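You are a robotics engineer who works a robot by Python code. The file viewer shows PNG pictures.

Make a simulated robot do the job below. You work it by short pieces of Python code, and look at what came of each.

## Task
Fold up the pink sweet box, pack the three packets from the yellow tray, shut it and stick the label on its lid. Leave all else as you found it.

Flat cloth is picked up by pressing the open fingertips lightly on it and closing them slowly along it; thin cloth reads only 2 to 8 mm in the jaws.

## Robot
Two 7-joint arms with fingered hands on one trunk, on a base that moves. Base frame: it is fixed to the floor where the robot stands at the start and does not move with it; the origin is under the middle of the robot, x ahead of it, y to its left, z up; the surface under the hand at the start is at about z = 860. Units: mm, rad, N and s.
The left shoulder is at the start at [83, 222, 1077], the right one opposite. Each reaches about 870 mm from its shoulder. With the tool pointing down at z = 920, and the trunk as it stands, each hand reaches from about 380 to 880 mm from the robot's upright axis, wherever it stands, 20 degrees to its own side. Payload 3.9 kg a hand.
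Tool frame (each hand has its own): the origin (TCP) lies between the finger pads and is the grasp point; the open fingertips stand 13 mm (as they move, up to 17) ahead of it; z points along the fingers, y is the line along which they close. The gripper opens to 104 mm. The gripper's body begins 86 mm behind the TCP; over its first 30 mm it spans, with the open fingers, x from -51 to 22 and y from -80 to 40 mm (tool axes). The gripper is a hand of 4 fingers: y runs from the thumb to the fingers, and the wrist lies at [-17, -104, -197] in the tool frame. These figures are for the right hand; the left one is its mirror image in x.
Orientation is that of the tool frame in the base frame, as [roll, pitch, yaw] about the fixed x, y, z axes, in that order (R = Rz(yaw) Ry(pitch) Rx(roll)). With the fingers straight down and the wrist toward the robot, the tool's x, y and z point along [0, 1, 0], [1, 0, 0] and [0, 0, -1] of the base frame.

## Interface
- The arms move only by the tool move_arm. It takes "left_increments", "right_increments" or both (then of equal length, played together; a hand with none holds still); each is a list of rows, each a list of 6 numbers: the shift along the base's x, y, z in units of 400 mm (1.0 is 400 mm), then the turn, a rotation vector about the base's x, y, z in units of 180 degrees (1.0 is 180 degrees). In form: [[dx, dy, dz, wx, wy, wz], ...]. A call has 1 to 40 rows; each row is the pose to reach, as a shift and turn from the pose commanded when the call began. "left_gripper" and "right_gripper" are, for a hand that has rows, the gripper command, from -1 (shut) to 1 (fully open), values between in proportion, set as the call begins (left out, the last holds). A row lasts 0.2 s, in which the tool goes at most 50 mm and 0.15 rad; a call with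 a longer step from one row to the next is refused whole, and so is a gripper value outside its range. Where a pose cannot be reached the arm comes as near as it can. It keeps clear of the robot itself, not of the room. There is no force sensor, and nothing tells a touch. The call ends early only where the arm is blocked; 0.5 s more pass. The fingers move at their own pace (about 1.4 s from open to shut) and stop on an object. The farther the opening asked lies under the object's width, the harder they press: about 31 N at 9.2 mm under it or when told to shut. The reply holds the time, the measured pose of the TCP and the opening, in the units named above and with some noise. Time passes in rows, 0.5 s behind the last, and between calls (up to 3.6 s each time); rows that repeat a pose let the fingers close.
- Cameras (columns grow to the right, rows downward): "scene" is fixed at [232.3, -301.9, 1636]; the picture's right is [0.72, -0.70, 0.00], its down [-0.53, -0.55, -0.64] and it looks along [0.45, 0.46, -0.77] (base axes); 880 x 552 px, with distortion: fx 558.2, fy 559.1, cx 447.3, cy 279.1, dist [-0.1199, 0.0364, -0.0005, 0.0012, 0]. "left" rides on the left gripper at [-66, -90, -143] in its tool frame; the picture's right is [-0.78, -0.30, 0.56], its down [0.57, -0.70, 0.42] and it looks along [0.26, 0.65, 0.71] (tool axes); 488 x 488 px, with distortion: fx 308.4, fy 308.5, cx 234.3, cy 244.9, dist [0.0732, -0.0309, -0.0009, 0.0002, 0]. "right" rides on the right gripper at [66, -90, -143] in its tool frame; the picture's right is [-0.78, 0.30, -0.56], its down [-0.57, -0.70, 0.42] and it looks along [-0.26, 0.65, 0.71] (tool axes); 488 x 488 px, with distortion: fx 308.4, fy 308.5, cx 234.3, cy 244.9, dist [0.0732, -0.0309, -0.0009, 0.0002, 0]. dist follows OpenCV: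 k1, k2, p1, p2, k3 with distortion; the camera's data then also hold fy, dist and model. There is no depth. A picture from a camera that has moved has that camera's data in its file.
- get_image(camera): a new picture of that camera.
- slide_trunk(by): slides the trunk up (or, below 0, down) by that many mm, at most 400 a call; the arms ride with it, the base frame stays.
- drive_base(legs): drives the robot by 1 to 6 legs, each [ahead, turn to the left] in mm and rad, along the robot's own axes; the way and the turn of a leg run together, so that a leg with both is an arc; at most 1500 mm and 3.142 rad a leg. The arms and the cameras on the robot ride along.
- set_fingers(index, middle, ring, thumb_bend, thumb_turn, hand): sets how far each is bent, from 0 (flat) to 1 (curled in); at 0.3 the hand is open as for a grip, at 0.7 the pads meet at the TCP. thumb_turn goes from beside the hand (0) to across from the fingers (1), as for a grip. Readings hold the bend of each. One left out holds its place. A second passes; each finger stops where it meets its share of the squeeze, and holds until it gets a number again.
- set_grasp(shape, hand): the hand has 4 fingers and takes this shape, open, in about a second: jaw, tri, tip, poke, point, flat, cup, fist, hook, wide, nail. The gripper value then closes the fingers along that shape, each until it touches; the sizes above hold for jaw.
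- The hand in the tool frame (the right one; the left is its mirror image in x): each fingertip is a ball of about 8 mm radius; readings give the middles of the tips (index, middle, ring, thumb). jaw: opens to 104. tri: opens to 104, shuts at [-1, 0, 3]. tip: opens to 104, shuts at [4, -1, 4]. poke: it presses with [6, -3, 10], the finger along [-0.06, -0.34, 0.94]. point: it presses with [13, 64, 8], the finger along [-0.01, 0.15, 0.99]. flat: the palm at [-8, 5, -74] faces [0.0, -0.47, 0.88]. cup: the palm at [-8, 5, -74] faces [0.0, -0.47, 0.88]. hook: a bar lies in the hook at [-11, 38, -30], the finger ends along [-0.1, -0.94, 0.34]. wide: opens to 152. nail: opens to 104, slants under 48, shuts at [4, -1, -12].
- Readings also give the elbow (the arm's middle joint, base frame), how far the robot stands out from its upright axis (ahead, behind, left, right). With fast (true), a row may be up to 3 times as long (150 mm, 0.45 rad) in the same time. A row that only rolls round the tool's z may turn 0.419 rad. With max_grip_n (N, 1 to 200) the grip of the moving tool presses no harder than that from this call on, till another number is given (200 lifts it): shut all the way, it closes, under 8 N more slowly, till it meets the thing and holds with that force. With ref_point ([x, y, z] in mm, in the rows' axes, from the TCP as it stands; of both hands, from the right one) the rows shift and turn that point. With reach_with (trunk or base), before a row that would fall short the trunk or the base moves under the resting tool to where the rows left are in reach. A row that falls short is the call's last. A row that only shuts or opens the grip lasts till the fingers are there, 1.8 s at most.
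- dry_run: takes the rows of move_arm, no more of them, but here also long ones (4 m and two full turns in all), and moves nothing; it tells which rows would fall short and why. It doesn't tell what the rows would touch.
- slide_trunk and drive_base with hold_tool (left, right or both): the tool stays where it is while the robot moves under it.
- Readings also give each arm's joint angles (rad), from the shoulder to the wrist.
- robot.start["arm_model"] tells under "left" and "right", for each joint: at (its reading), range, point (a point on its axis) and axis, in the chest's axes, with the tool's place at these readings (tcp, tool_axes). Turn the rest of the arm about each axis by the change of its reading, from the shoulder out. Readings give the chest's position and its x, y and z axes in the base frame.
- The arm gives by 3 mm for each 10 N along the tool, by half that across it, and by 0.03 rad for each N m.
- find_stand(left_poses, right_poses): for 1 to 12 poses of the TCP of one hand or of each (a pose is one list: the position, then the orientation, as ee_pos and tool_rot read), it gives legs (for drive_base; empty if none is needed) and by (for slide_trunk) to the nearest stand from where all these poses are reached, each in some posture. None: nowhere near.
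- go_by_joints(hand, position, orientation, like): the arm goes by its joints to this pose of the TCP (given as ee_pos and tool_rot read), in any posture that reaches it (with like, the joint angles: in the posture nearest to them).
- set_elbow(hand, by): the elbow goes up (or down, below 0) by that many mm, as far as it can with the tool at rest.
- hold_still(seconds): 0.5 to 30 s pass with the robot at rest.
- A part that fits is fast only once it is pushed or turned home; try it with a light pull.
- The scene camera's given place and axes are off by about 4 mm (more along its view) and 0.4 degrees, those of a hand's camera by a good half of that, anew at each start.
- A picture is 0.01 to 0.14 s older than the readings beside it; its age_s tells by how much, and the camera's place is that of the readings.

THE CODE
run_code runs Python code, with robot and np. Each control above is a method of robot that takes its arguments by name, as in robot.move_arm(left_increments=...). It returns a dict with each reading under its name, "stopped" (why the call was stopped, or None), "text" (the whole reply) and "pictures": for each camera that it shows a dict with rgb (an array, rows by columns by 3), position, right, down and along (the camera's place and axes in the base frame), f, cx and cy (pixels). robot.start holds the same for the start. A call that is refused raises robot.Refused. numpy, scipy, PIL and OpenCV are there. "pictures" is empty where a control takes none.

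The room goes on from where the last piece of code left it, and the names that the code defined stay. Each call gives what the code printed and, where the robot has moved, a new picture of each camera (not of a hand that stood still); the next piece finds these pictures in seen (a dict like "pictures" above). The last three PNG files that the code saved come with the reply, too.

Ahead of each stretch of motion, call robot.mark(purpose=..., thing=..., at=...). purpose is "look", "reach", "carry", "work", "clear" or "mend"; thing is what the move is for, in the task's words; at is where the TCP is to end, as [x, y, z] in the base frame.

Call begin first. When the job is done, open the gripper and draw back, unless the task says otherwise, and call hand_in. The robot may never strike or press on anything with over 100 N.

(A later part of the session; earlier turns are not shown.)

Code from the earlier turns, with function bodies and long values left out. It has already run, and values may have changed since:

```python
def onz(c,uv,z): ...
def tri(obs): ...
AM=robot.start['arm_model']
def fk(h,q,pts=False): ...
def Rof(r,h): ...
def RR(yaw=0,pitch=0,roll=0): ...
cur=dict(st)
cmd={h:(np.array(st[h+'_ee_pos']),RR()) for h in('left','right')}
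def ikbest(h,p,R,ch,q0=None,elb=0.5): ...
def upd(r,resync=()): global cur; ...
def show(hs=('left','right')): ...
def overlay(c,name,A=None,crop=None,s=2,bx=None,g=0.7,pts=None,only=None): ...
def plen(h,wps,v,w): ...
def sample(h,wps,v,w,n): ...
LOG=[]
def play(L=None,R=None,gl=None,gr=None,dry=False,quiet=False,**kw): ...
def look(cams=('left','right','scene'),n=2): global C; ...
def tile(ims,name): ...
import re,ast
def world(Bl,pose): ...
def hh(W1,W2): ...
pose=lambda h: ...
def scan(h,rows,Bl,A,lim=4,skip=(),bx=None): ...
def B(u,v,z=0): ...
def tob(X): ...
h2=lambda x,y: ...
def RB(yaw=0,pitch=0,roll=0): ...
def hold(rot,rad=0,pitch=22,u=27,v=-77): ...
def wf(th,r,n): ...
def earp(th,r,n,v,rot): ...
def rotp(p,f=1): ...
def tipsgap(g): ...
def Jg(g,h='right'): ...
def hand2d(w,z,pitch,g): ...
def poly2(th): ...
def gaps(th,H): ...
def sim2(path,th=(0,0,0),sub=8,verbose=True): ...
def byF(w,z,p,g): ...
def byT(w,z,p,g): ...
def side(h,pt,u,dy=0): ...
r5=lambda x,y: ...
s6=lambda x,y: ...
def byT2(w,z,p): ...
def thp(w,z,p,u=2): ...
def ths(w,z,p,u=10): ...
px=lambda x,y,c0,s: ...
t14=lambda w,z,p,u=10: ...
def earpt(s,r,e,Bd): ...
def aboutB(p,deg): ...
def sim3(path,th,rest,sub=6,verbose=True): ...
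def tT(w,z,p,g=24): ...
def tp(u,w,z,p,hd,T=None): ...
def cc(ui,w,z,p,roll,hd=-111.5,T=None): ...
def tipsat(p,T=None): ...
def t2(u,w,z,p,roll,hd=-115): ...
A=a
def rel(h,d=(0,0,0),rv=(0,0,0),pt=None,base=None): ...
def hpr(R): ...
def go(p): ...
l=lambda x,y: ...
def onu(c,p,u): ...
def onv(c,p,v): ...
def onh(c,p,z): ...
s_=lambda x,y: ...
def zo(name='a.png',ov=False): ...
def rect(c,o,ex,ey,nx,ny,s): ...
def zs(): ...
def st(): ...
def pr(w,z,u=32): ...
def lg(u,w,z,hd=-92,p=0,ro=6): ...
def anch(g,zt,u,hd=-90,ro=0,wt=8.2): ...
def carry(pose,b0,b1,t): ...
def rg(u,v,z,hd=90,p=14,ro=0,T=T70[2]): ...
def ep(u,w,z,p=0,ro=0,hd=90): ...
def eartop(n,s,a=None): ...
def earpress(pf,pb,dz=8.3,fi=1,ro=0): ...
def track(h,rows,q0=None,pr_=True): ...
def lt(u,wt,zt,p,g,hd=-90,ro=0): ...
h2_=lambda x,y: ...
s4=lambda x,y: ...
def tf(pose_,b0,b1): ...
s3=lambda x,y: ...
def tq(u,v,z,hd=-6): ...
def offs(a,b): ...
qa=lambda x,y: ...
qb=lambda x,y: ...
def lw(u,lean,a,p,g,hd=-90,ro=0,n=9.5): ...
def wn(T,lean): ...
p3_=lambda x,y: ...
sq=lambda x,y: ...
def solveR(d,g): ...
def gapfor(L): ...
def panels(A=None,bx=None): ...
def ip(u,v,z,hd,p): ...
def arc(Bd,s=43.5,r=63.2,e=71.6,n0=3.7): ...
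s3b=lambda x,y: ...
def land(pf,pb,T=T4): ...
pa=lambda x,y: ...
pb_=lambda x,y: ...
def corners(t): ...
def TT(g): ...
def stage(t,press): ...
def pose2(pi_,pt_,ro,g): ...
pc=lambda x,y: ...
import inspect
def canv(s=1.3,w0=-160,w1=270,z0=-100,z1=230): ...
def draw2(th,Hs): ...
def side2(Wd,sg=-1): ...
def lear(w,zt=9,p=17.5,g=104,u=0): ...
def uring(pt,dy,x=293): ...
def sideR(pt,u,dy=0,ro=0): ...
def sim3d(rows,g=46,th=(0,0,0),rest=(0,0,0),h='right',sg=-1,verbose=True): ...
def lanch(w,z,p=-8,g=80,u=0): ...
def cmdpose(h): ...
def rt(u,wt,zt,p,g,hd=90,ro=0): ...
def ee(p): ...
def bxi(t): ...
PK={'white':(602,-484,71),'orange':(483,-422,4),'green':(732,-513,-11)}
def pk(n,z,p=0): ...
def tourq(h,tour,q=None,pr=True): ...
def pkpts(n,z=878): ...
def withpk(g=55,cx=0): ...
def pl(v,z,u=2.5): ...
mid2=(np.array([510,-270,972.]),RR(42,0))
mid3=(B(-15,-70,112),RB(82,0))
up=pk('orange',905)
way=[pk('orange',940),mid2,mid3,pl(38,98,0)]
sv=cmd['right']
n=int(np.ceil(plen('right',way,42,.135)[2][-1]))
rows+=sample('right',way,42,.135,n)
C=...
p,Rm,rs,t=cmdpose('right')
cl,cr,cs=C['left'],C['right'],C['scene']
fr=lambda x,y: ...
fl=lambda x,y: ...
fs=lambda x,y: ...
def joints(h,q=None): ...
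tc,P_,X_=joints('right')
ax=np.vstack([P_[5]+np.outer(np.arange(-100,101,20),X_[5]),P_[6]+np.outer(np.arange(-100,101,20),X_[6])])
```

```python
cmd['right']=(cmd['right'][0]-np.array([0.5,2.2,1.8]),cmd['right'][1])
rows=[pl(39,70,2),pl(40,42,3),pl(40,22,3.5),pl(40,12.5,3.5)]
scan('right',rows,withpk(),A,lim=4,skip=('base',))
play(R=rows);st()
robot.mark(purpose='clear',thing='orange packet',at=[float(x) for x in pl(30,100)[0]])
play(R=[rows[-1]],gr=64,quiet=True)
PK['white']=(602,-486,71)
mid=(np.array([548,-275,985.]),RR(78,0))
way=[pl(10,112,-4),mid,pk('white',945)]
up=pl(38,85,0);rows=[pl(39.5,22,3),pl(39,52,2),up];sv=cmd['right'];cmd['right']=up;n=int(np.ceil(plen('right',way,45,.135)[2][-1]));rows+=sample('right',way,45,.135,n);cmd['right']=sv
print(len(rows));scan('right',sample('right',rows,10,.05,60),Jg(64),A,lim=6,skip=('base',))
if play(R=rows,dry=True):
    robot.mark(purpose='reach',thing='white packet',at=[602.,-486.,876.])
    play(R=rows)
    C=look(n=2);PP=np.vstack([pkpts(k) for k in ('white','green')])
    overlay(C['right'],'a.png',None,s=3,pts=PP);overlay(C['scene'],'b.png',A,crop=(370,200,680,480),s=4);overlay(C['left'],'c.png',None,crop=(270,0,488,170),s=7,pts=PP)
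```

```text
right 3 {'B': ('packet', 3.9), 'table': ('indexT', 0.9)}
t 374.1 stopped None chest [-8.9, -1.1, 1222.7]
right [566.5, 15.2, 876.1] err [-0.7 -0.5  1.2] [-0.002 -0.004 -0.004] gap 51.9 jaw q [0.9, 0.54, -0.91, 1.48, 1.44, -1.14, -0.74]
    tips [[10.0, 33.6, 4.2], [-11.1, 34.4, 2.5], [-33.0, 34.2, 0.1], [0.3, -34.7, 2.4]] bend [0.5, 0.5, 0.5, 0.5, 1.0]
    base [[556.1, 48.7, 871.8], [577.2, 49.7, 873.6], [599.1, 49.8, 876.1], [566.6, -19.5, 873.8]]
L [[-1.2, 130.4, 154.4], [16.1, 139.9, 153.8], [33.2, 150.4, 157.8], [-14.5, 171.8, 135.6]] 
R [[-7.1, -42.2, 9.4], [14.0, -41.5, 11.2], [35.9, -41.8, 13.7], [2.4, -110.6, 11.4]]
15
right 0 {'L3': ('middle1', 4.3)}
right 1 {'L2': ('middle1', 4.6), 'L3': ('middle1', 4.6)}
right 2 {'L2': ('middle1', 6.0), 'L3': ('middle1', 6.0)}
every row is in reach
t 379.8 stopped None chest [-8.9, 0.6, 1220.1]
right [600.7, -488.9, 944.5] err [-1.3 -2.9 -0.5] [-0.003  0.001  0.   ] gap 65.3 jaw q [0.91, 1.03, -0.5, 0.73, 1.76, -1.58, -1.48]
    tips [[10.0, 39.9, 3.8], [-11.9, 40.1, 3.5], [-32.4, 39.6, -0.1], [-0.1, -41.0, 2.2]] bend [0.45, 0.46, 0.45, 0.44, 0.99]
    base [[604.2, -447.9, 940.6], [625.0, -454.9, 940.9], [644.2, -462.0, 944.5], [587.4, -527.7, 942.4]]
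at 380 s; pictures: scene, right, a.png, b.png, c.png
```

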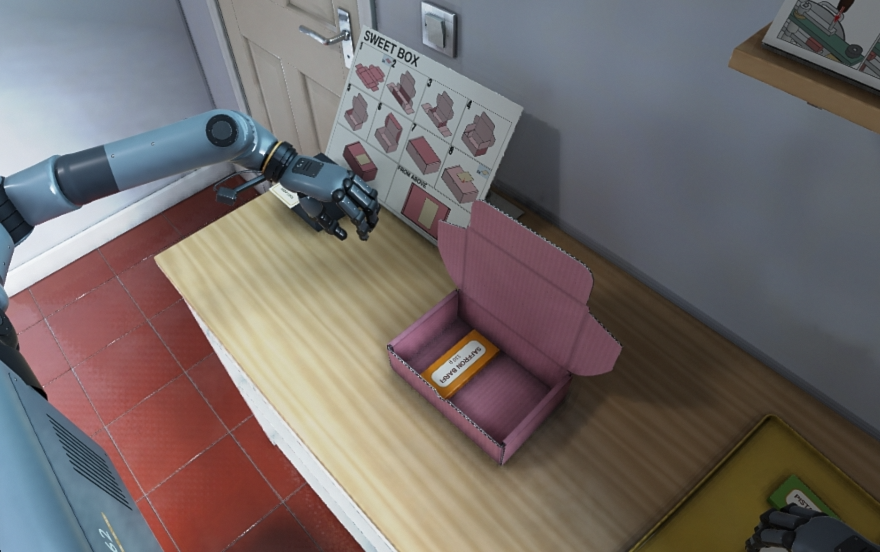

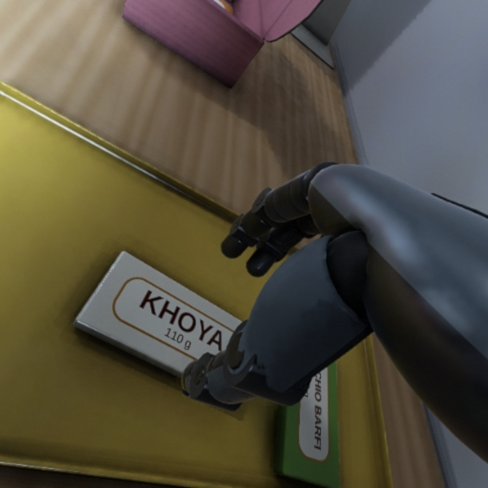

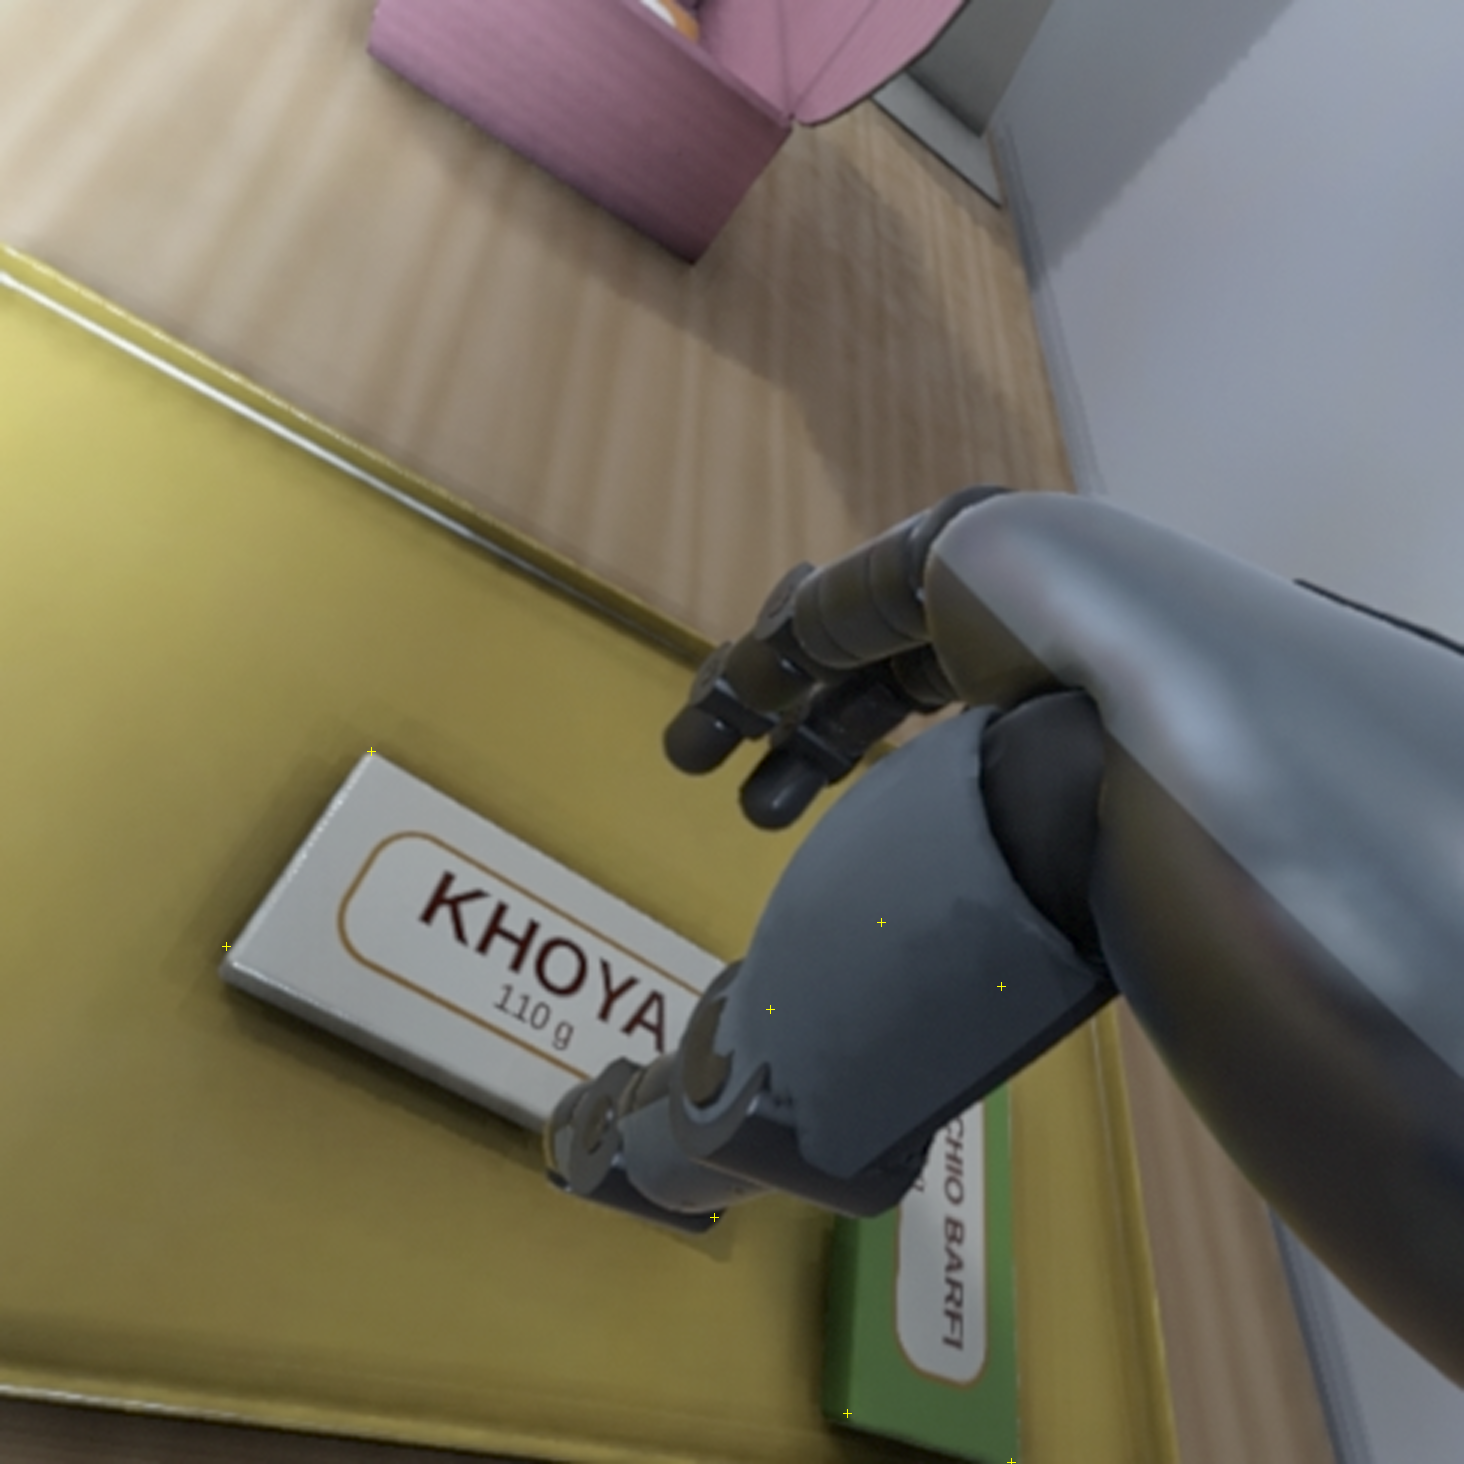

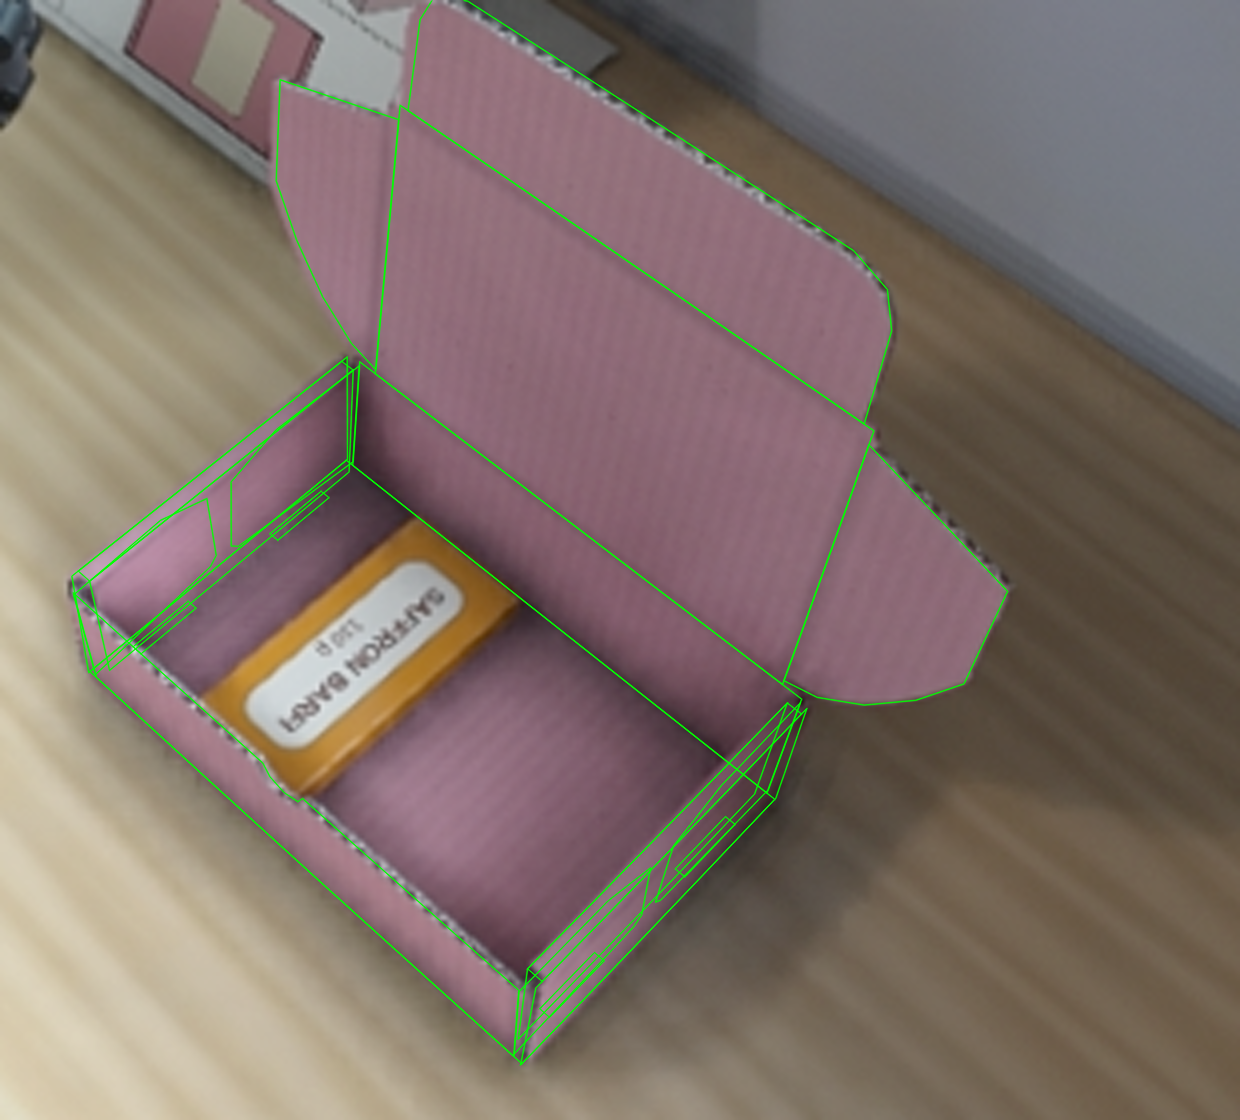

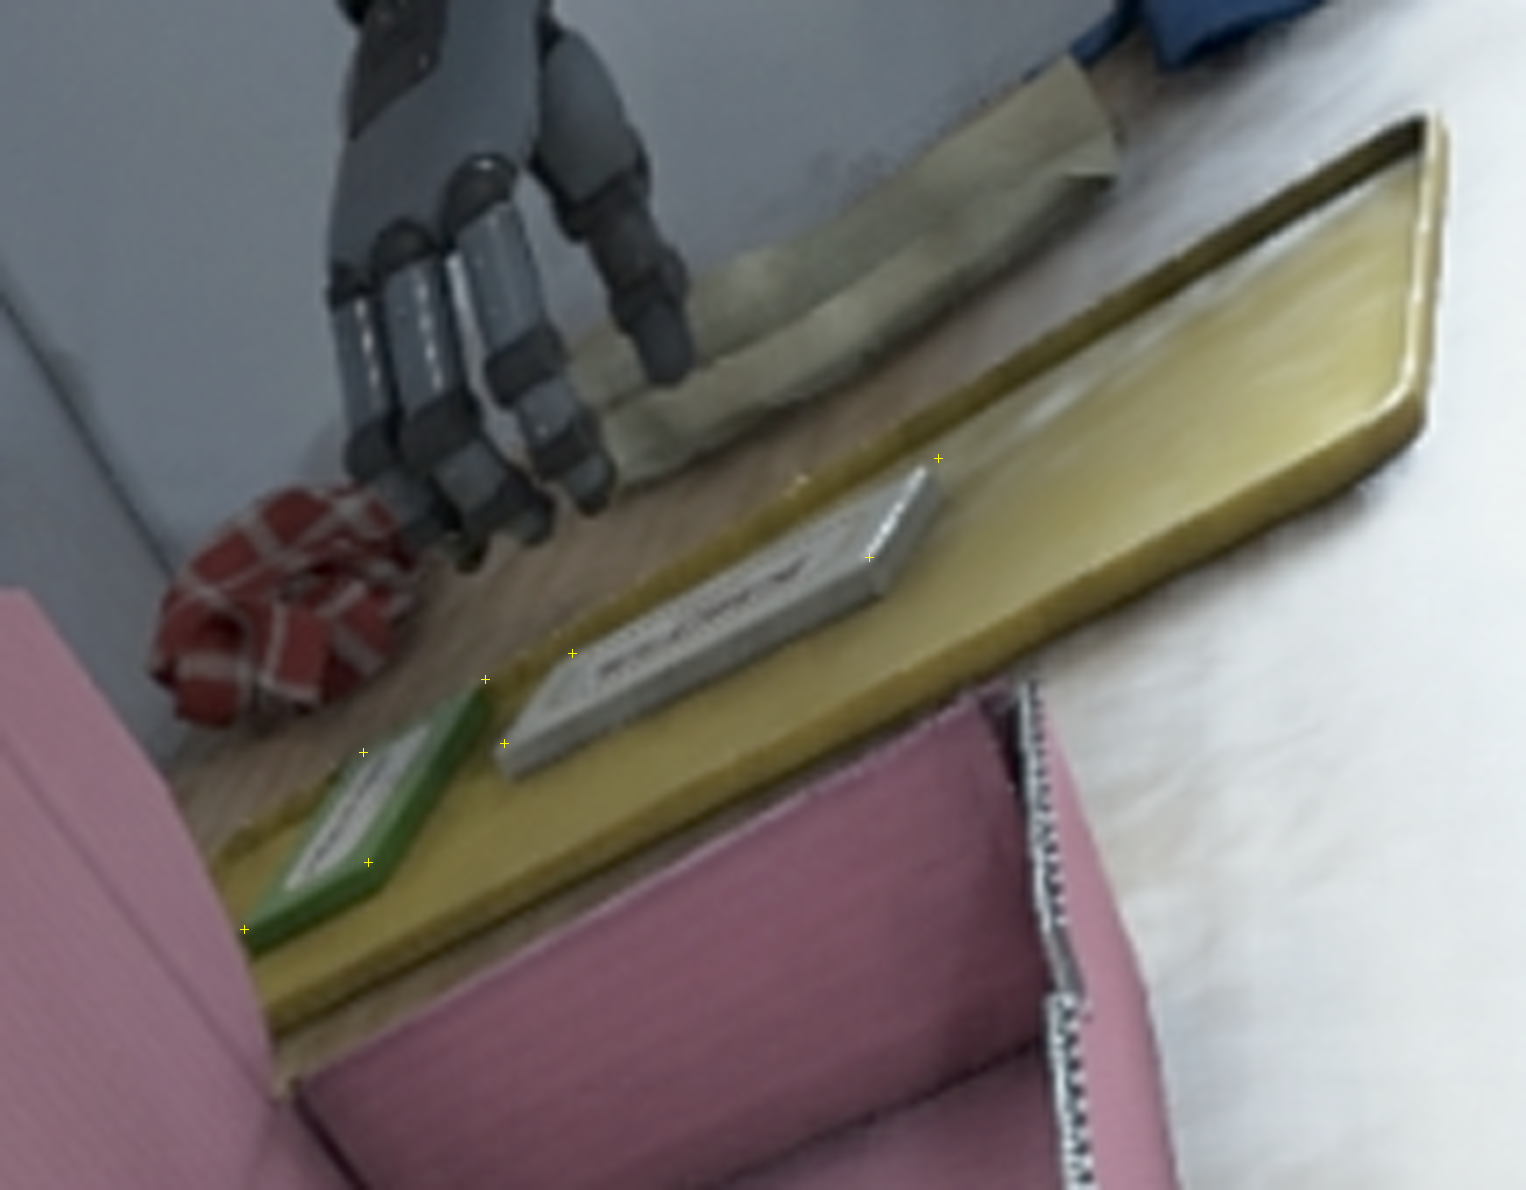

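```python
cl,cr,cs=C['left'],C['right'],C['scene']
fr=lambda x,y:px(x,y,(0,0),3);fs=lambda x,y:px(x,y,(370,200),4)
for z in (878,876):
    Q=np.array([np.ravel(onz(cr,fr(*p),z)) for p in [(371,750),(229,962),(735,965),(545,1118)]])
    d1=Q[2]-Q[0];d2=Q[3]-Q[1];a_=np.arctan2((d1+d2)[1],(d1+d2)[0]);print(z,Q.round(1).tolist(),np.linalg.norm(Q[0]-Q[1]).round(1),np.degrees(a_).round(1),np.degrees(np.arctan2(d1[1],d1[0])).round(1),((Q[0]+Q[1])/2+64*np.array([np.cos(a_),np.sin(a_),0])).round(1))
print('green',np.ravel(onz(cr,fr(848,1422),877)).round(1))
print('orange in box',[tob(onz(cs,fs(*p),862.4+14)).round(1).tolist() for p in [(415,518),(517,595),(203,692)]])
```

```text
878 [[550.3, -438.9, 878.0], [533.9, -494.2, 878.0], [659.3, -470.7, 878.0], [606.7, -516.1, 878.0]] 57.7 -16.5 -16.3 [ 603.5 -484.7  878. ]
876 [[550.7, -437.8, 876.0], [534.2, -493.6, 876.0], [660.8, -470.0, 876.0], [607.6, -515.7, 876.0]] 58.2 -16.5 -16.3 [ 603.8 -483.9  876. ]
green [ 693.8 -572.3  877. ]
orange in box [[[65.0, 67.3, 14.0]], [[66.4, 12.4, 14.0]], [[-53.4, 69.9, 14.0]]]
at 380 s; pictures: none, as the robot has not moved
```

```python
PK['white']=(604,-483.5,73.5)
play(R=[pk('white',918),pk('white',893),pk('white',880),pk('white',875.5)],gr=72)
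play(R=[pk('white',875.5)],gr=40,max_grip_n=14)
assert 49<cur['right_finger_gap']<57
mid=(np.array([560,-290,972.]),RR(80,0));mid3=(B(-8,-110,108),RB(88,0))
up=pk('white',905);way=[pk('white',935),mid,mid3,pl(-42,92,1)]
rows=[pk('white',884),up];sv=cmd['right'];cmd['right']=up;n=int(np.ceil(plen('right',way,42,.135)[2][-1]));rows+=sample('right',way,42,.135,n);cmd['right']=sv
print(len(rows));scan('right',sample('right',rows,10,.05,60),withpk(),A,lim=8)
if play(R=rows,dry=True):
    robot.mark(purpose='carry',thing='white packet',at=[float(x) for x in pl(-43,13)[0]])
    play(R=rows)
    C=look(n=2);tile([overlay(C['right'],None,A,s=2),overlay(C['left'],None,A,crop=(200,0,488,300),s=3.25)],'a.png');overlay(C['scene'],'b.png',A,crop=(370,200,680,480),s=4)
```

```text
t 380.8 stopped None chest [-9.2, -0.3, 1222.7]
right [599.6, -484.9, 892.3] err [-4.4 -1.4 16.8] [-0.001  0.     0.001] gap 73.4 jaw q [1.02, 0.85, -0.44, 0.36, 1.6, -1.59, -1.71]
    tips [[11.6, 43.7, 4.5], [-10.7, 42.7, 4.2], [-32.5, 43.8, -0.5], [0.4, -45.1, 2.7]] bend [0.42, 0.43, 0.43, 0.41, 0.99]
    base [[600.8, -439.7, 887.8], [621.9, -447.0, 888.1], [643.2, -452.1, 892.8], [586.5, -528.0, 889.6]]
t 382.9 stopped None chest [-8.3, -1.6, 1221.5]
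right [599.6, -484.9, 892.2] err [-4.4 -1.4 16.7] [-0.001  0.     0.001] gap 39.2 jaw q [1.06, 0.84, -0.47, 0.29, 1.6, -1.59, -1.75]
    tips [[8.2, 28.7, 4.9], [-11.3, 26.7, 4.1], [-31.6, 27.5, -0.4], [0.7, -29.6, 2.8]] bend [0.54, 0.55, 0.54, 0.56, 1.0]
    base [[599.8, -455.1, 887.3], [618.0, -462.5, 888.1], [637.7, -467.5, 892.6], [590.6, -513.1, 889.4]]
Traceback (most recent call last):
  File "code356", line 4, in <module>
    assert 49<cur['right_finger_gap']<57
           ^^^^^^^^^^^^^^^^^^^^^^^^^^^^^
AssertionError
at 383 s; pictures: scene, right
```

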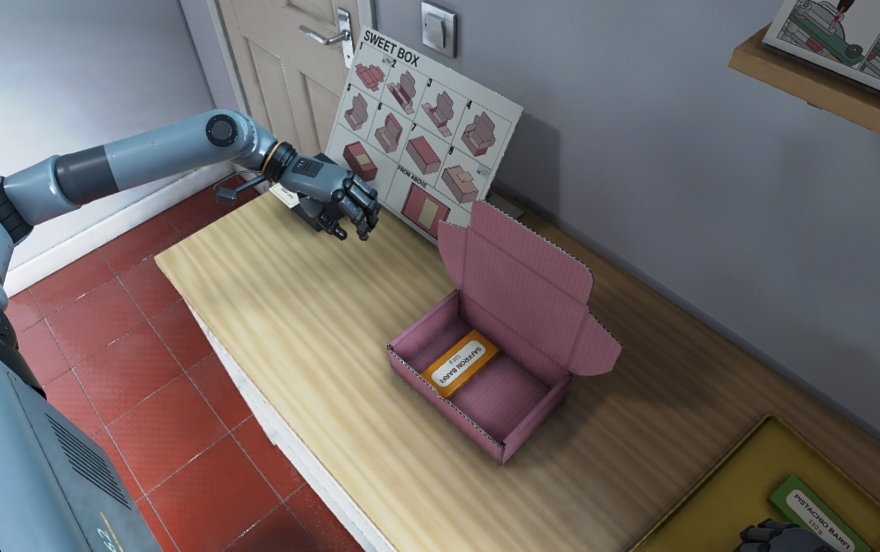

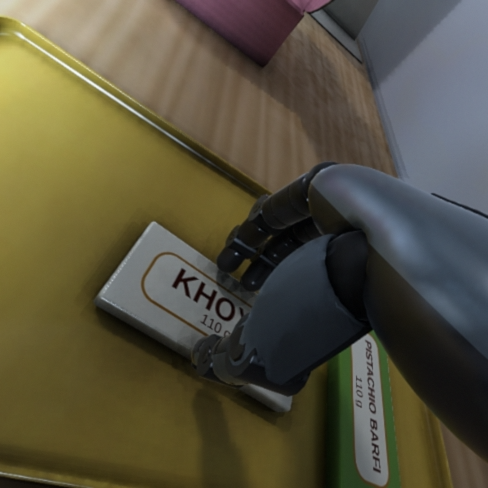

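```python
print(LOG[-1]['text'][-400:])
p,Rm,rs,t=cmdpose('right');print(t,p.round(1))
chx=np.array(cur['chest position'])
for dz in (0,-60,-100,-140):
    print(dz,[ikbest('right',*pp,chx+[0,0,dz],q0=cur['right_joint angles'],)[0].round(2).tolist() for pp in (pk('white',875),pk('green',875),pl(0,110))])
```

```text
[1.059, 0.836, -0.468, 0.293, 1.597, -1.592, -1.747]
right_elbow: [314.6, -381.0, 1176.5]
right joints allow a turn about the tool's z of: [0.0, 0.0]
trunk travel left (down, up): [-675.0, 265.0]
robot x, y, heading: [-4.5, -0.2, 0.002]
stands out: [668.0, 235.0, 570.0, 646.0]
chest position: [-8.3, -1.6, 1221.5]
chest axes: [[1.0, -0.0011, -0.0002], [0.0011, 1.0, -0.0001], [0.0002, 0.0001, 1.0]]
every row is in reach
right fingertips at the last pose, as now bent (base frame): [[600.0, -453.0, 890.0], [619.0, -460.0, 890.0], [640.0, -465.0, 894.0], [593.0, -510.0, 891.0]] [ 601.3 -482.6  894.2]
0 [[0.99, 0.84, -0.47, 0.37, 1.62, -1.53, -1.72], [0.94, 0.73, -0.52, 0.53, 0.96, -0.8, 0.02], [0.99, 0.72, -0.83, 1.64, 1.6, -1.26, -0.66]]
-60 [[1.23, 0.87, -1.1, 0.19, 2.16, -1.61, -1.77], [0.89, 0.77, -0.32, 0.73, 0.8, -0.99, 0.07], [1.1, 0.78, -0.83, 1.66, 1.7, -1.3, -0.61]]
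-100 [[1.03, 1.1, -0.74, 0.72, 1.96, -1.57, -1.5], [0.91, 0.81, -0.32, 0.81, 0.81, -1.07, 0.1], [1.18, 0.81, -0.83, 1.66, 1.77, -1.32, -0.58]]
-140 [[1.09, 1.16, -0.79, 0.76, 2.01, -1.61, -1.45], [0.95, 0.86, -0.34, 0.85, 0.84, -1.14, 0.12], [1.27, 0.83, -0.83, 1.64, 1.84, -1.36, -0.56]]
at 383 s; pictures: scene
```

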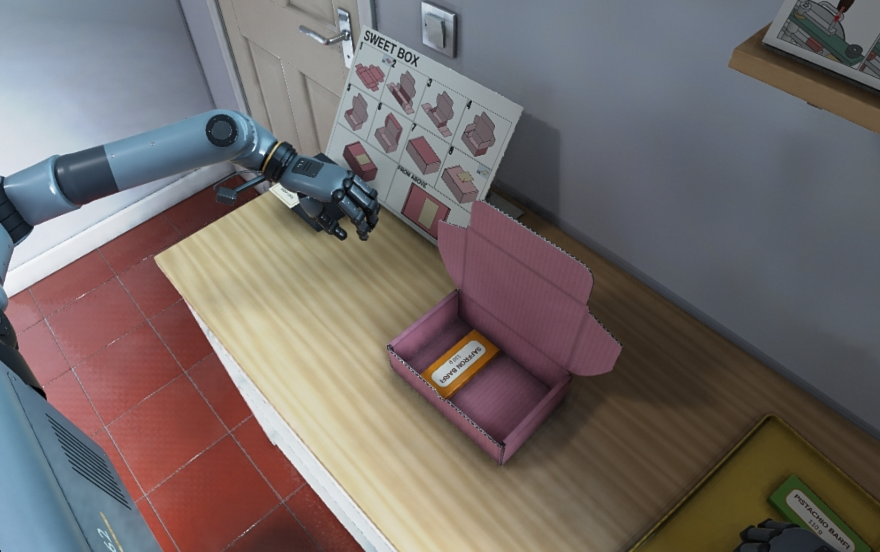

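```python
cmd['right']=(p,cmd['right'][1])
robot.mark(purpose='mend',thing='white packet',at=[603.,-485.,876.])
play(R=[(p+[0,0,4],cmd['right'][1])],gr=72,quiet=True)
r=robot.slide_trunk(by=-90,hold_tool='both');upd(r);print([l for l in r['text'].split('\n') if l.split(':')[0] not in r],r['stopped'])
def resync2(hs=('left','right')):
    for h in hs:
        t=robot.dry_run(**{h+'_increments':[[0]*6]})['text'];T=np.array(ast.literal_eval(re.search(r'\(base frame\): (\[\[.*\]\])',t).group(1)))
        Rm=Rof(cur,h);cmd[h]=((T-np.array(cur[h+'_fingertips'])@Rm.T).mean(0),Rm)
resync2();show()
play(R=[pk('white',885),pk('white',875.5)],dry=True)
```

```text
[] None
t 385.6 stopped None chest [-9.5, 0.0, 1132.7]
left [554.8, 245.4, 1012.0] err [-1.   0.1  1.2] [0. 0. 0.] gap 29.5 jaw q [0.39, 1.43, -0.18, 1.92, 2.16, -0.89, -0.72]
    tips [[-8.6, 23.2, 3.8], [11.1, 22.8, 4.3], [31.2, 23.5, 0.3], [-0.5, -23.5, 3.1]] bend [0.58, 0.58, 0.58, 0.59, 1.0]
    base [[558.5, 221.4, 1018.2], [575.5, 231.3, 1017.6], [592.5, 242.1, 1021.6], [544.5, 262.6, 999.4]]
right [600.6, -483.5, 899.0] err [ 0.7 -0.3  1.6] [0. 0. 0.] gap 73.1 jaw q [0.92, 1.03, -0.37, 0.78, 1.67, -1.69, -1.44]
    tips [[10.9, 43.9, 4.5], [-11.2, 43.1, 3.4], [-33.8, 44.2, 0.6], [0.0, -44.0, 3.2]] bend [0.42, 0.42, 0.42, 0.42, 0.99]
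    base [[602.6, -438.3, 894.5], [623.5, -445.3, 895.6], [645.5, -450.7, 898.4], [588.2, -525.7, 895.8]]
every row is in reach
at 386 s; pictures: scene, right
```

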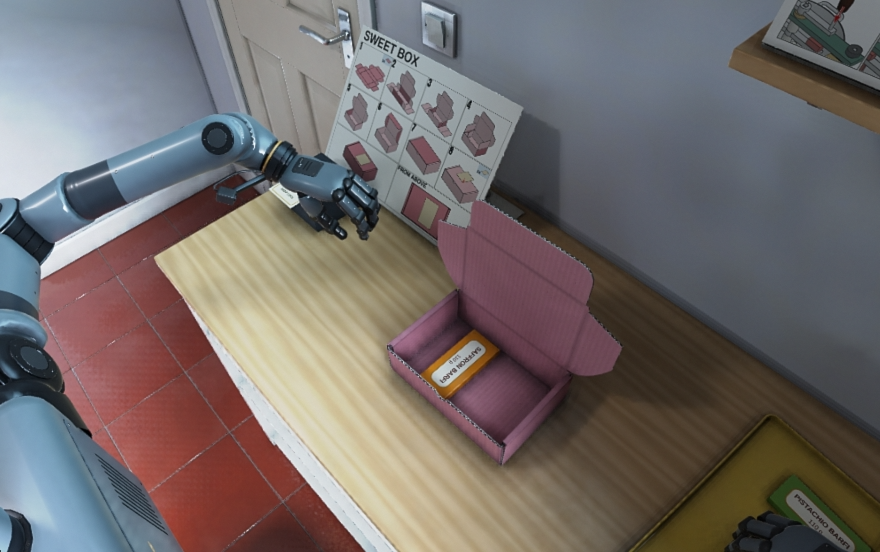

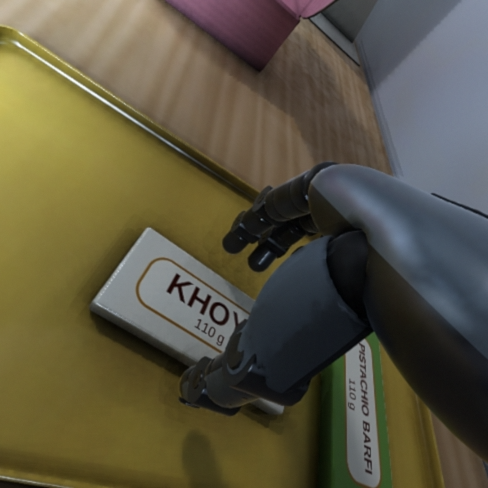

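```python
PK['white']=(602.5,-485,73.5)
robot.mark(purpose='reach',thing='white packet',at=[602.5,-485.,876.])
play(R=[pk('white',883),pk('white',875)])
assert cur['right_ee_pos'][2]<879
play(R=[pk('white',875)],gr=40,max_grip_n=14)
assert 49<cur['right_finger_gap']<58
mid=(np.array([560,-290,972.]),RR(80,0));mid3=(B(-8,-110,108),RB(88,0))
up=pk('white',905);way=[pk('white',935),mid,mid3,pl(-42,92,1)]
rows=[pk('white',884),up];sv=cmd['right'];cmd['right']=up;n=int(np.ceil(plen('right',way,42,.135)[2][-1]));rows+=sample('right',way,42,.135,n);cmd['right']=sv
print(len(rows));scan('right',sample('right',rows,10,.05,60),withpk(),A,lim=8)
if play(R=rows,dry=True):
    robot.mark(purpose='carry',thing='white packet',at=[float(x) for x in pl(-43,13)[0]])
    play(R=rows)
    C=look(n=2);tile([overlay(C['right'],None,A,s=2),overlay(C['left'],None,A,crop=(200,0,488,300),s=3.25)],'a.png');overlay(C['scene'],'b.png',A,crop=(370,200,680,480),s=4)
```

```text
t 386.4 stopped None chest [-9.9, 0.5, 1132.8]
right [602.3, -484.9, 875.9] err [-0.2  0.1  0.9] [ 0.004 -0.002  0.002] gap 73.0 jaw q [0.93, 0.99, -0.38, 0.7, 1.65, -1.67, -1.49]
    tips [[10.9, 43.9, 4.5], [-11.2, 43.1, 3.4], [-33.8, 44.2, 0.6], [0.0, -44.0, 3.2]] bend [0.42, 0.42, 0.42, 0.42, 0.99]
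    base [[604.2, -439.7, 871.6], [625.2, -446.7, 872.7], [647.2, -452.0, 875.5], [589.9, -527.1, 872.5]]
t 387.3 stopped None chest [-9.6, 0.4, 1132.7]
right [602.2, -485.3, 875.8] err [-0.3 -0.3  0.8] [ 0.002 -0.002  0.002] gap 55.7 jaw q [0.93, 0.99, -0.38, 0.7, 1.65, -1.67, -1.49]
    tips [[9.6, 33.8, 4.2], [-11.2, 32.9, 3.9], [-32.2, 32.3, 2.1], [0.3, -39.1, 3.0]] bend [0.51, 0.51, 0.51, 0.47, 1.0]
    base [[602.5, -450.2, 871.7], [622.2, -456.9, 872.0], [642.2, -463.4, 873.8], [590.9, -522.7, 872.7]]
13
right 0 {'tray': 869}
right 1 {'tray': 877}
every row is in reach
t 390.6 stopped None chest [-7.1, 0.1, 1133.0]
right [563.5, -69.6, 955.7] err [-2.5 -3.2  1.3] [-0.001  0.002 -0.003] gap 50.8 jaw q [0.94, 0.74, -0.57, 1.7, 1.61, -1.5, -0.64]
    tips [[10.0, 30.8, 4.4], [-10.8, 31.2, 4.0], [-31.9, 31.1, 0.5], [-1.2, -37.8, 3.1]] bend [0.52, 0.52, 0.52, 0.49, 1.0]
    base [[553.1, -38.9, 951.3], [573.9, -38.3, 951.7], [595.0, -38.1, 955.1], [565.2, -107.4, 952.6]]
at 391 s; pictures: scene, right, a.png, b.png
```

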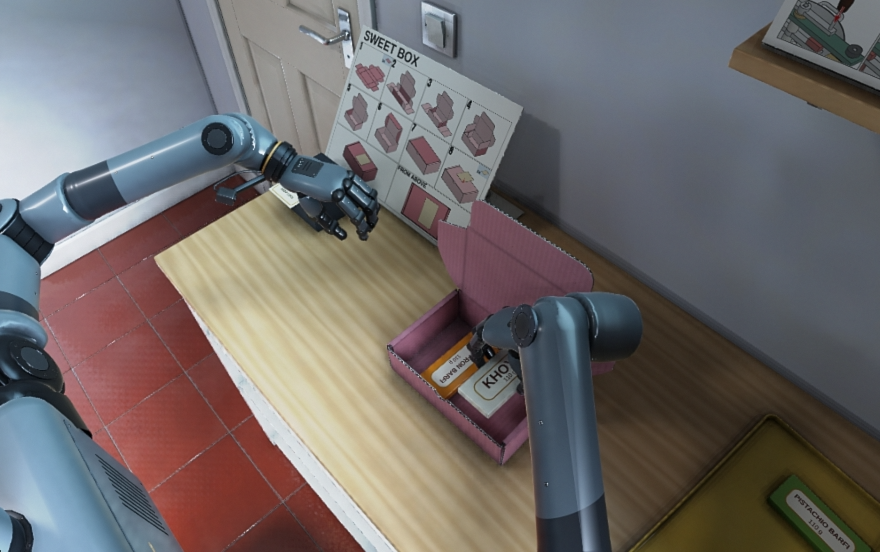

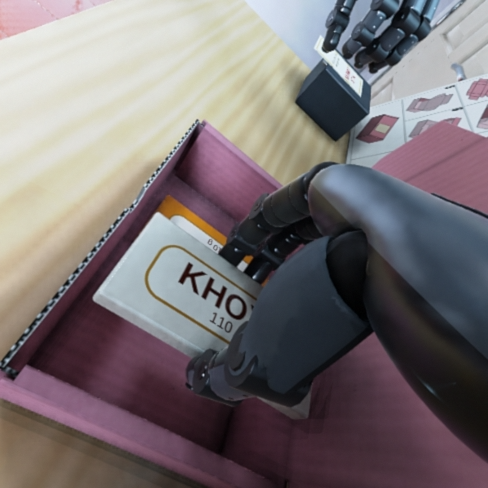

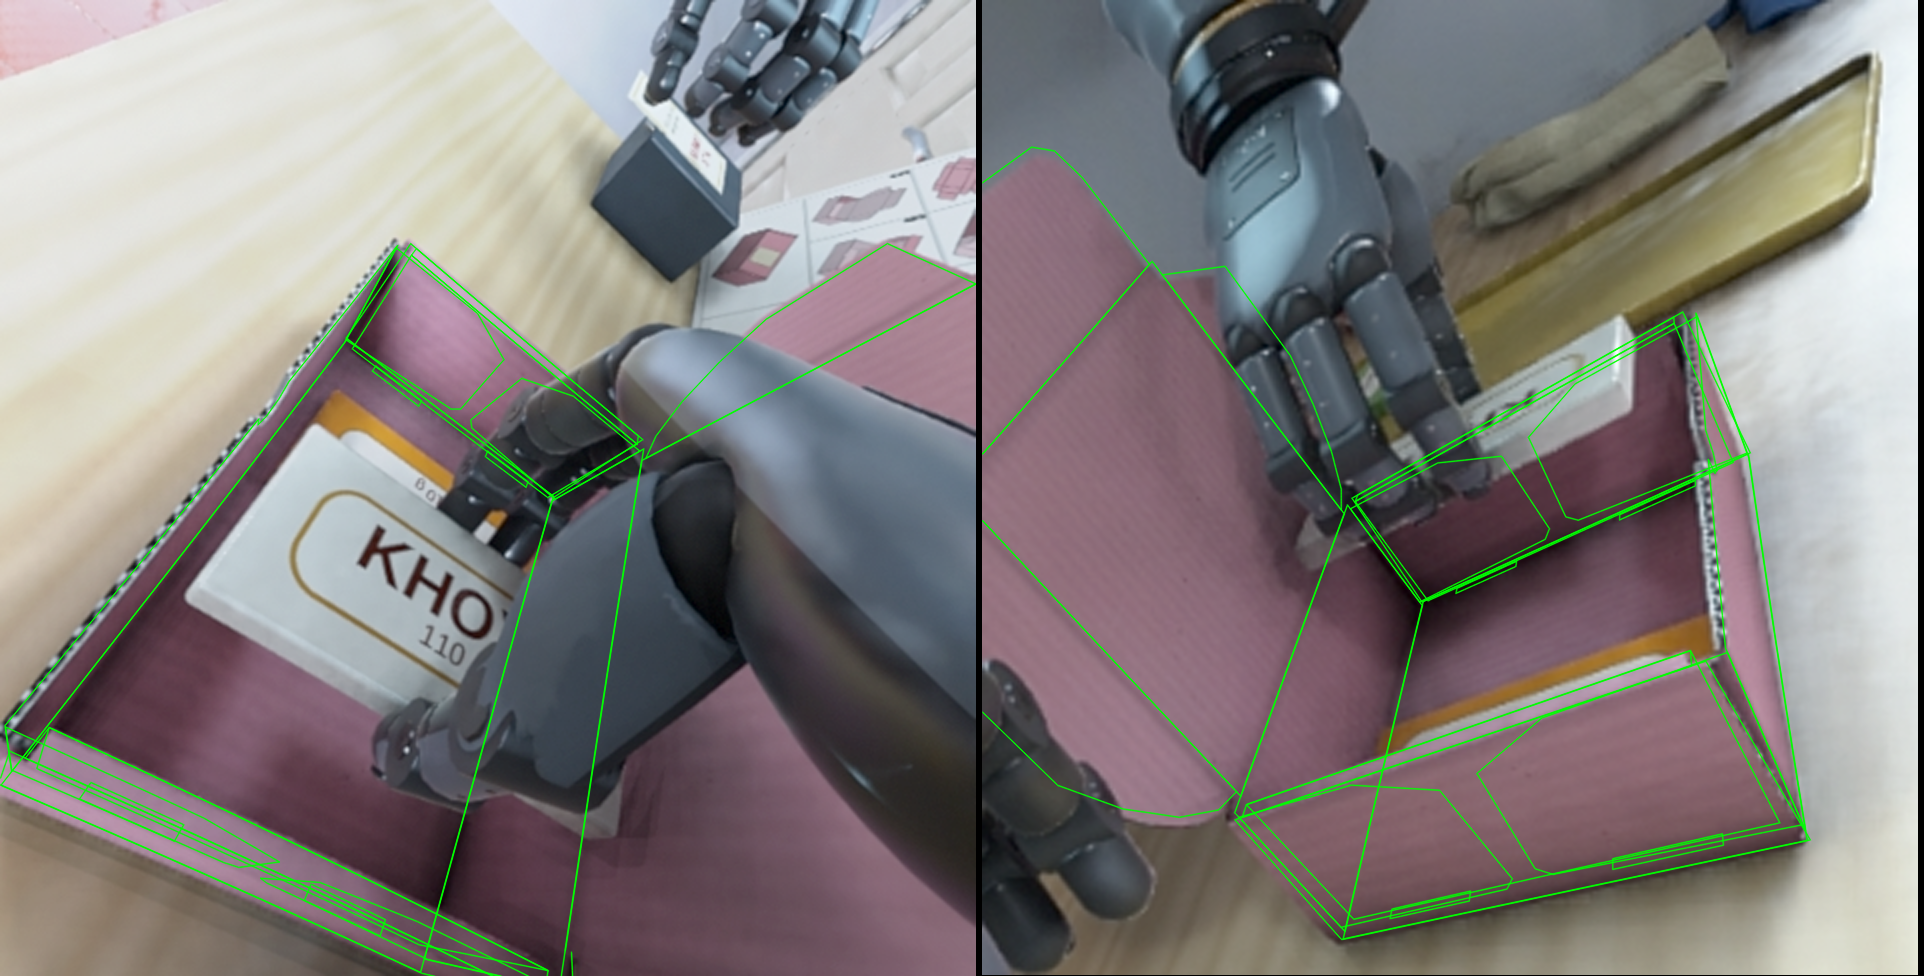

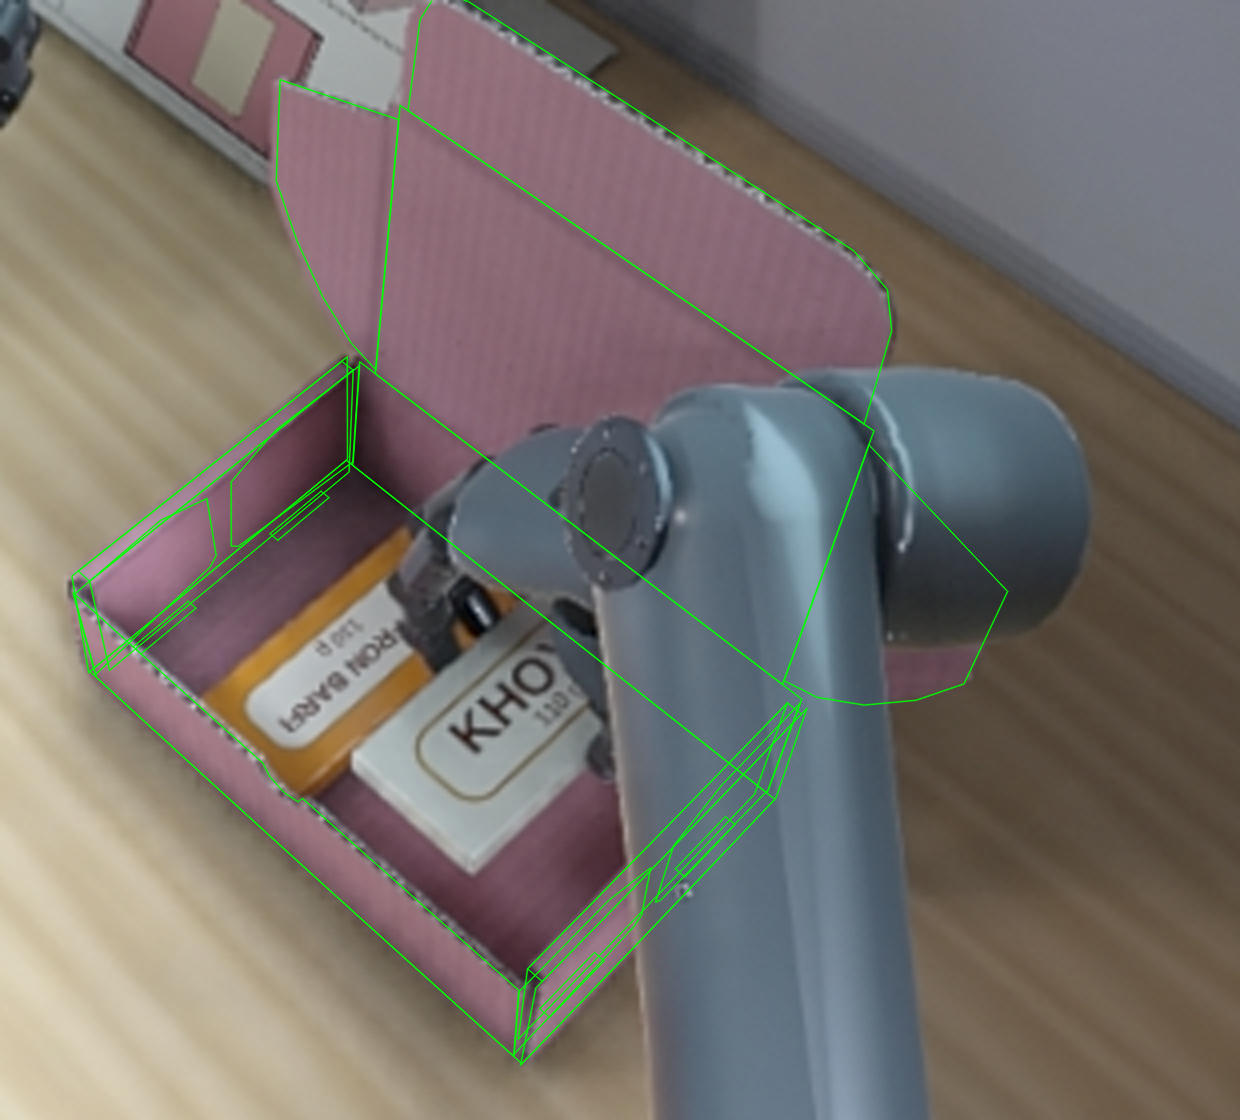

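```python
cl,cr,cs=C['left'],C['right'],C['scene']
fr=lambda x,y:px(x,y,(0,0),2);fl=lambda x,y:px(x-982,y,(200,0),3.25);fs=lambda x,y:px(x,y,(370,200),4)
Q=[]
for obs in ([(cr,fr(316,424)),(cl,fl(1620,386)),(cs,fs(356,752))],[(cr,fr(193,585)),(cl,fl(1622,316)),(cs,fs(470,858))]):
    X,e=tri(obs);Q.append((X-pose('right')[0])@pose('right')[1]);print(tob(X).round(1),e,Q[-1].round(1))
cx=(Q[0][0]+Q[1][0])/2-64;print('centre x in tool',cx)
u0=2.5+cx+1
rows=[pl(-38,68,u0-1),pl(-36,42,u0),pl(-36,22,u0),pl(-36,11.5,u0)]
scan('right',rows,withpk(55,cx),A,lim=4,skip=('base',))
assert abs(cx)<5
play(R=rows);st()
```

```text
[[-62.5 -19.1  92. ]] [1.3, 0.7, 1.0] [60.9 26.   1.4]
[[-63.9 -75.9  92.9]] [1.5, 1.5, 1.0] [ 62.2 -30.9   0.5]
centre x in tool -2.4103889219151355
right 3 {'B': ('packet', 3.9), 'table': ('indexT', -0.1)}
t 391.8 stopped None chest [-7.6, 0.3, 1133.1]
right [564.5, -62.0, 875.3] err [-1.5 -1.6  1.4] [ 0.005  0.001 -0.004] gap 50.9 jaw q [0.84, 0.7, -0.65, 1.66, 1.51, -1.38, -0.73]
    tips [[10.0, 30.8, 4.4], [-10.8, 31.2, 4.0], [-31.9, 31.1, 0.5], [-1.2, -37.8, 3.1]] bend [0.52, 0.52, 0.52, 0.49, 1.0]
    base [[554.1, -31.3, 871.1], [574.9, -30.6, 871.4], [596.0, -30.5, 874.9], [566.2, -99.8, 872.0]]
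L [[-1.1, 130.5, 154.6], [16.2, 140.0, 154.0], [33.3, 150.5, 158.0], [-14.4, 171.9, 135.8]] 
R [[-10.3, -122.2, 8.7], [10.5, -121.8, 9.0], [31.6, -122.0, 12.5], [0.6, -190.8, 9.6]]
at 392 s; pictures: scene, right
```

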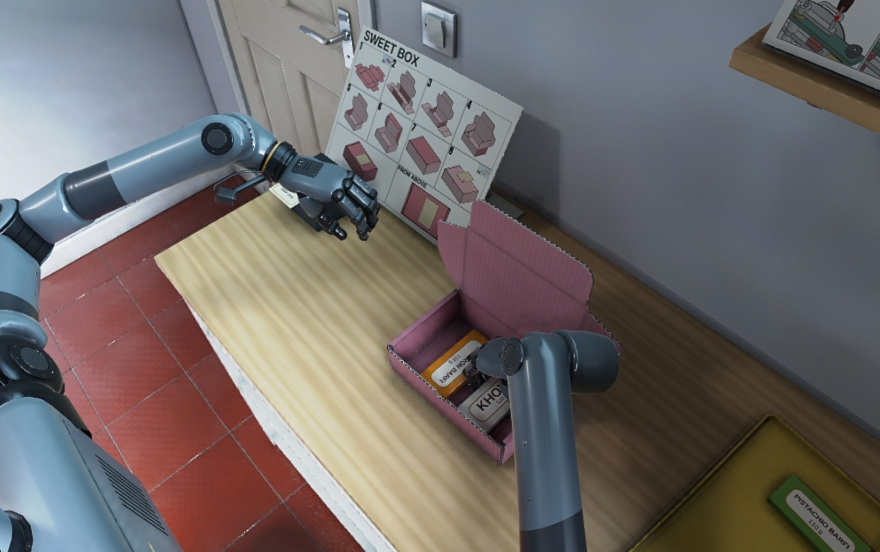

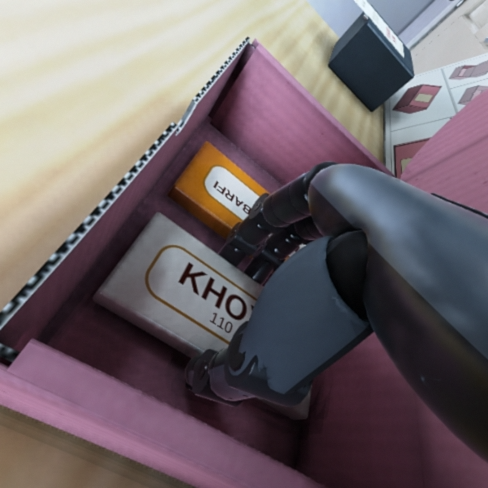

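```python
robot.mark(purpose='clear',thing='white packet',at=[float(x) for x in pl(-42,90)[0]])
play(R=[pl(-36,11.5,u0),pl(-38.5,12,u0)],gr=65,quiet=True);st()
PK['green']=(732,-513,-11)
way=[(B(-8,-100,108),RB(86,0)),(np.array([565,-290,985.]),RR(58,0)),(np.array([655,-430,975.]),RR(20,0)),pk('green',940)]
up=pl(-38,85,0);rows=[pl(-38.5,22,u0),pl(-38,52,1),up];sv=cmd['right'];cmd['right']=up;n=int(np.ceil(plen('right',way,45,.135)[2][-1]));rows+=sample('right',way,45,.135,n);cmd['right']=sv
print(len(rows));scan('right',sample('right',rows,10,.05,60),Jg(65),A,lim=6,skip=('base',))
if play(R=rows+[pk('green',875)],dry=True):
    robot.mark(purpose='reach',thing='green packet',at=[732.,-513.,876.])
    play(R=rows)
    C=look(n=2);PP=pkpts('green')
    overlay(C['right'],'a.png',None,s=3,pts=PP);overlay(C['scene'],'b.png',A,crop=(370,200,680,480),s=4)
```

```text
L [[-0.1, 130.3, 156.0], [17.2, 139.9, 155.4], [34.3, 150.4, 159.4], [-13.4, 171.8, 137.2]] 
R [[-10.3, -118.0, 9.3], [10.2, -115.5, 8.8], [33.2, -115.6, 13.3], [-0.4, -189.4, 9.6]]
18
every row is in reach
t 397.6 stopped None chest [-8.2, -0.8, 1134.1]
right [731.4, -511.8, 940.0] err [-0.6  1.2  0. ] [ 0.002  0.005 -0.006] gap 64.7 jaw q [0.99, 0.95, -0.52, 0.88, 0.99, -1.11, 0.18]
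    tips [[9.9, 40.5, 3.9], [-10.6, 39.8, 4.6], [-33.4, 40.8, -0.4], [-0.3, -40.8, 3.6]] bend [0.45, 0.45, 0.45, 0.45, 1.0]
    base [[773.0, -510.0, 935.9], [768.3, -530.0, 935.2], [764.8, -552.6, 940.1], [691.3, -504.1, 936.6]]
at 398 s; pictures: scene, right, a.png, b.png
```

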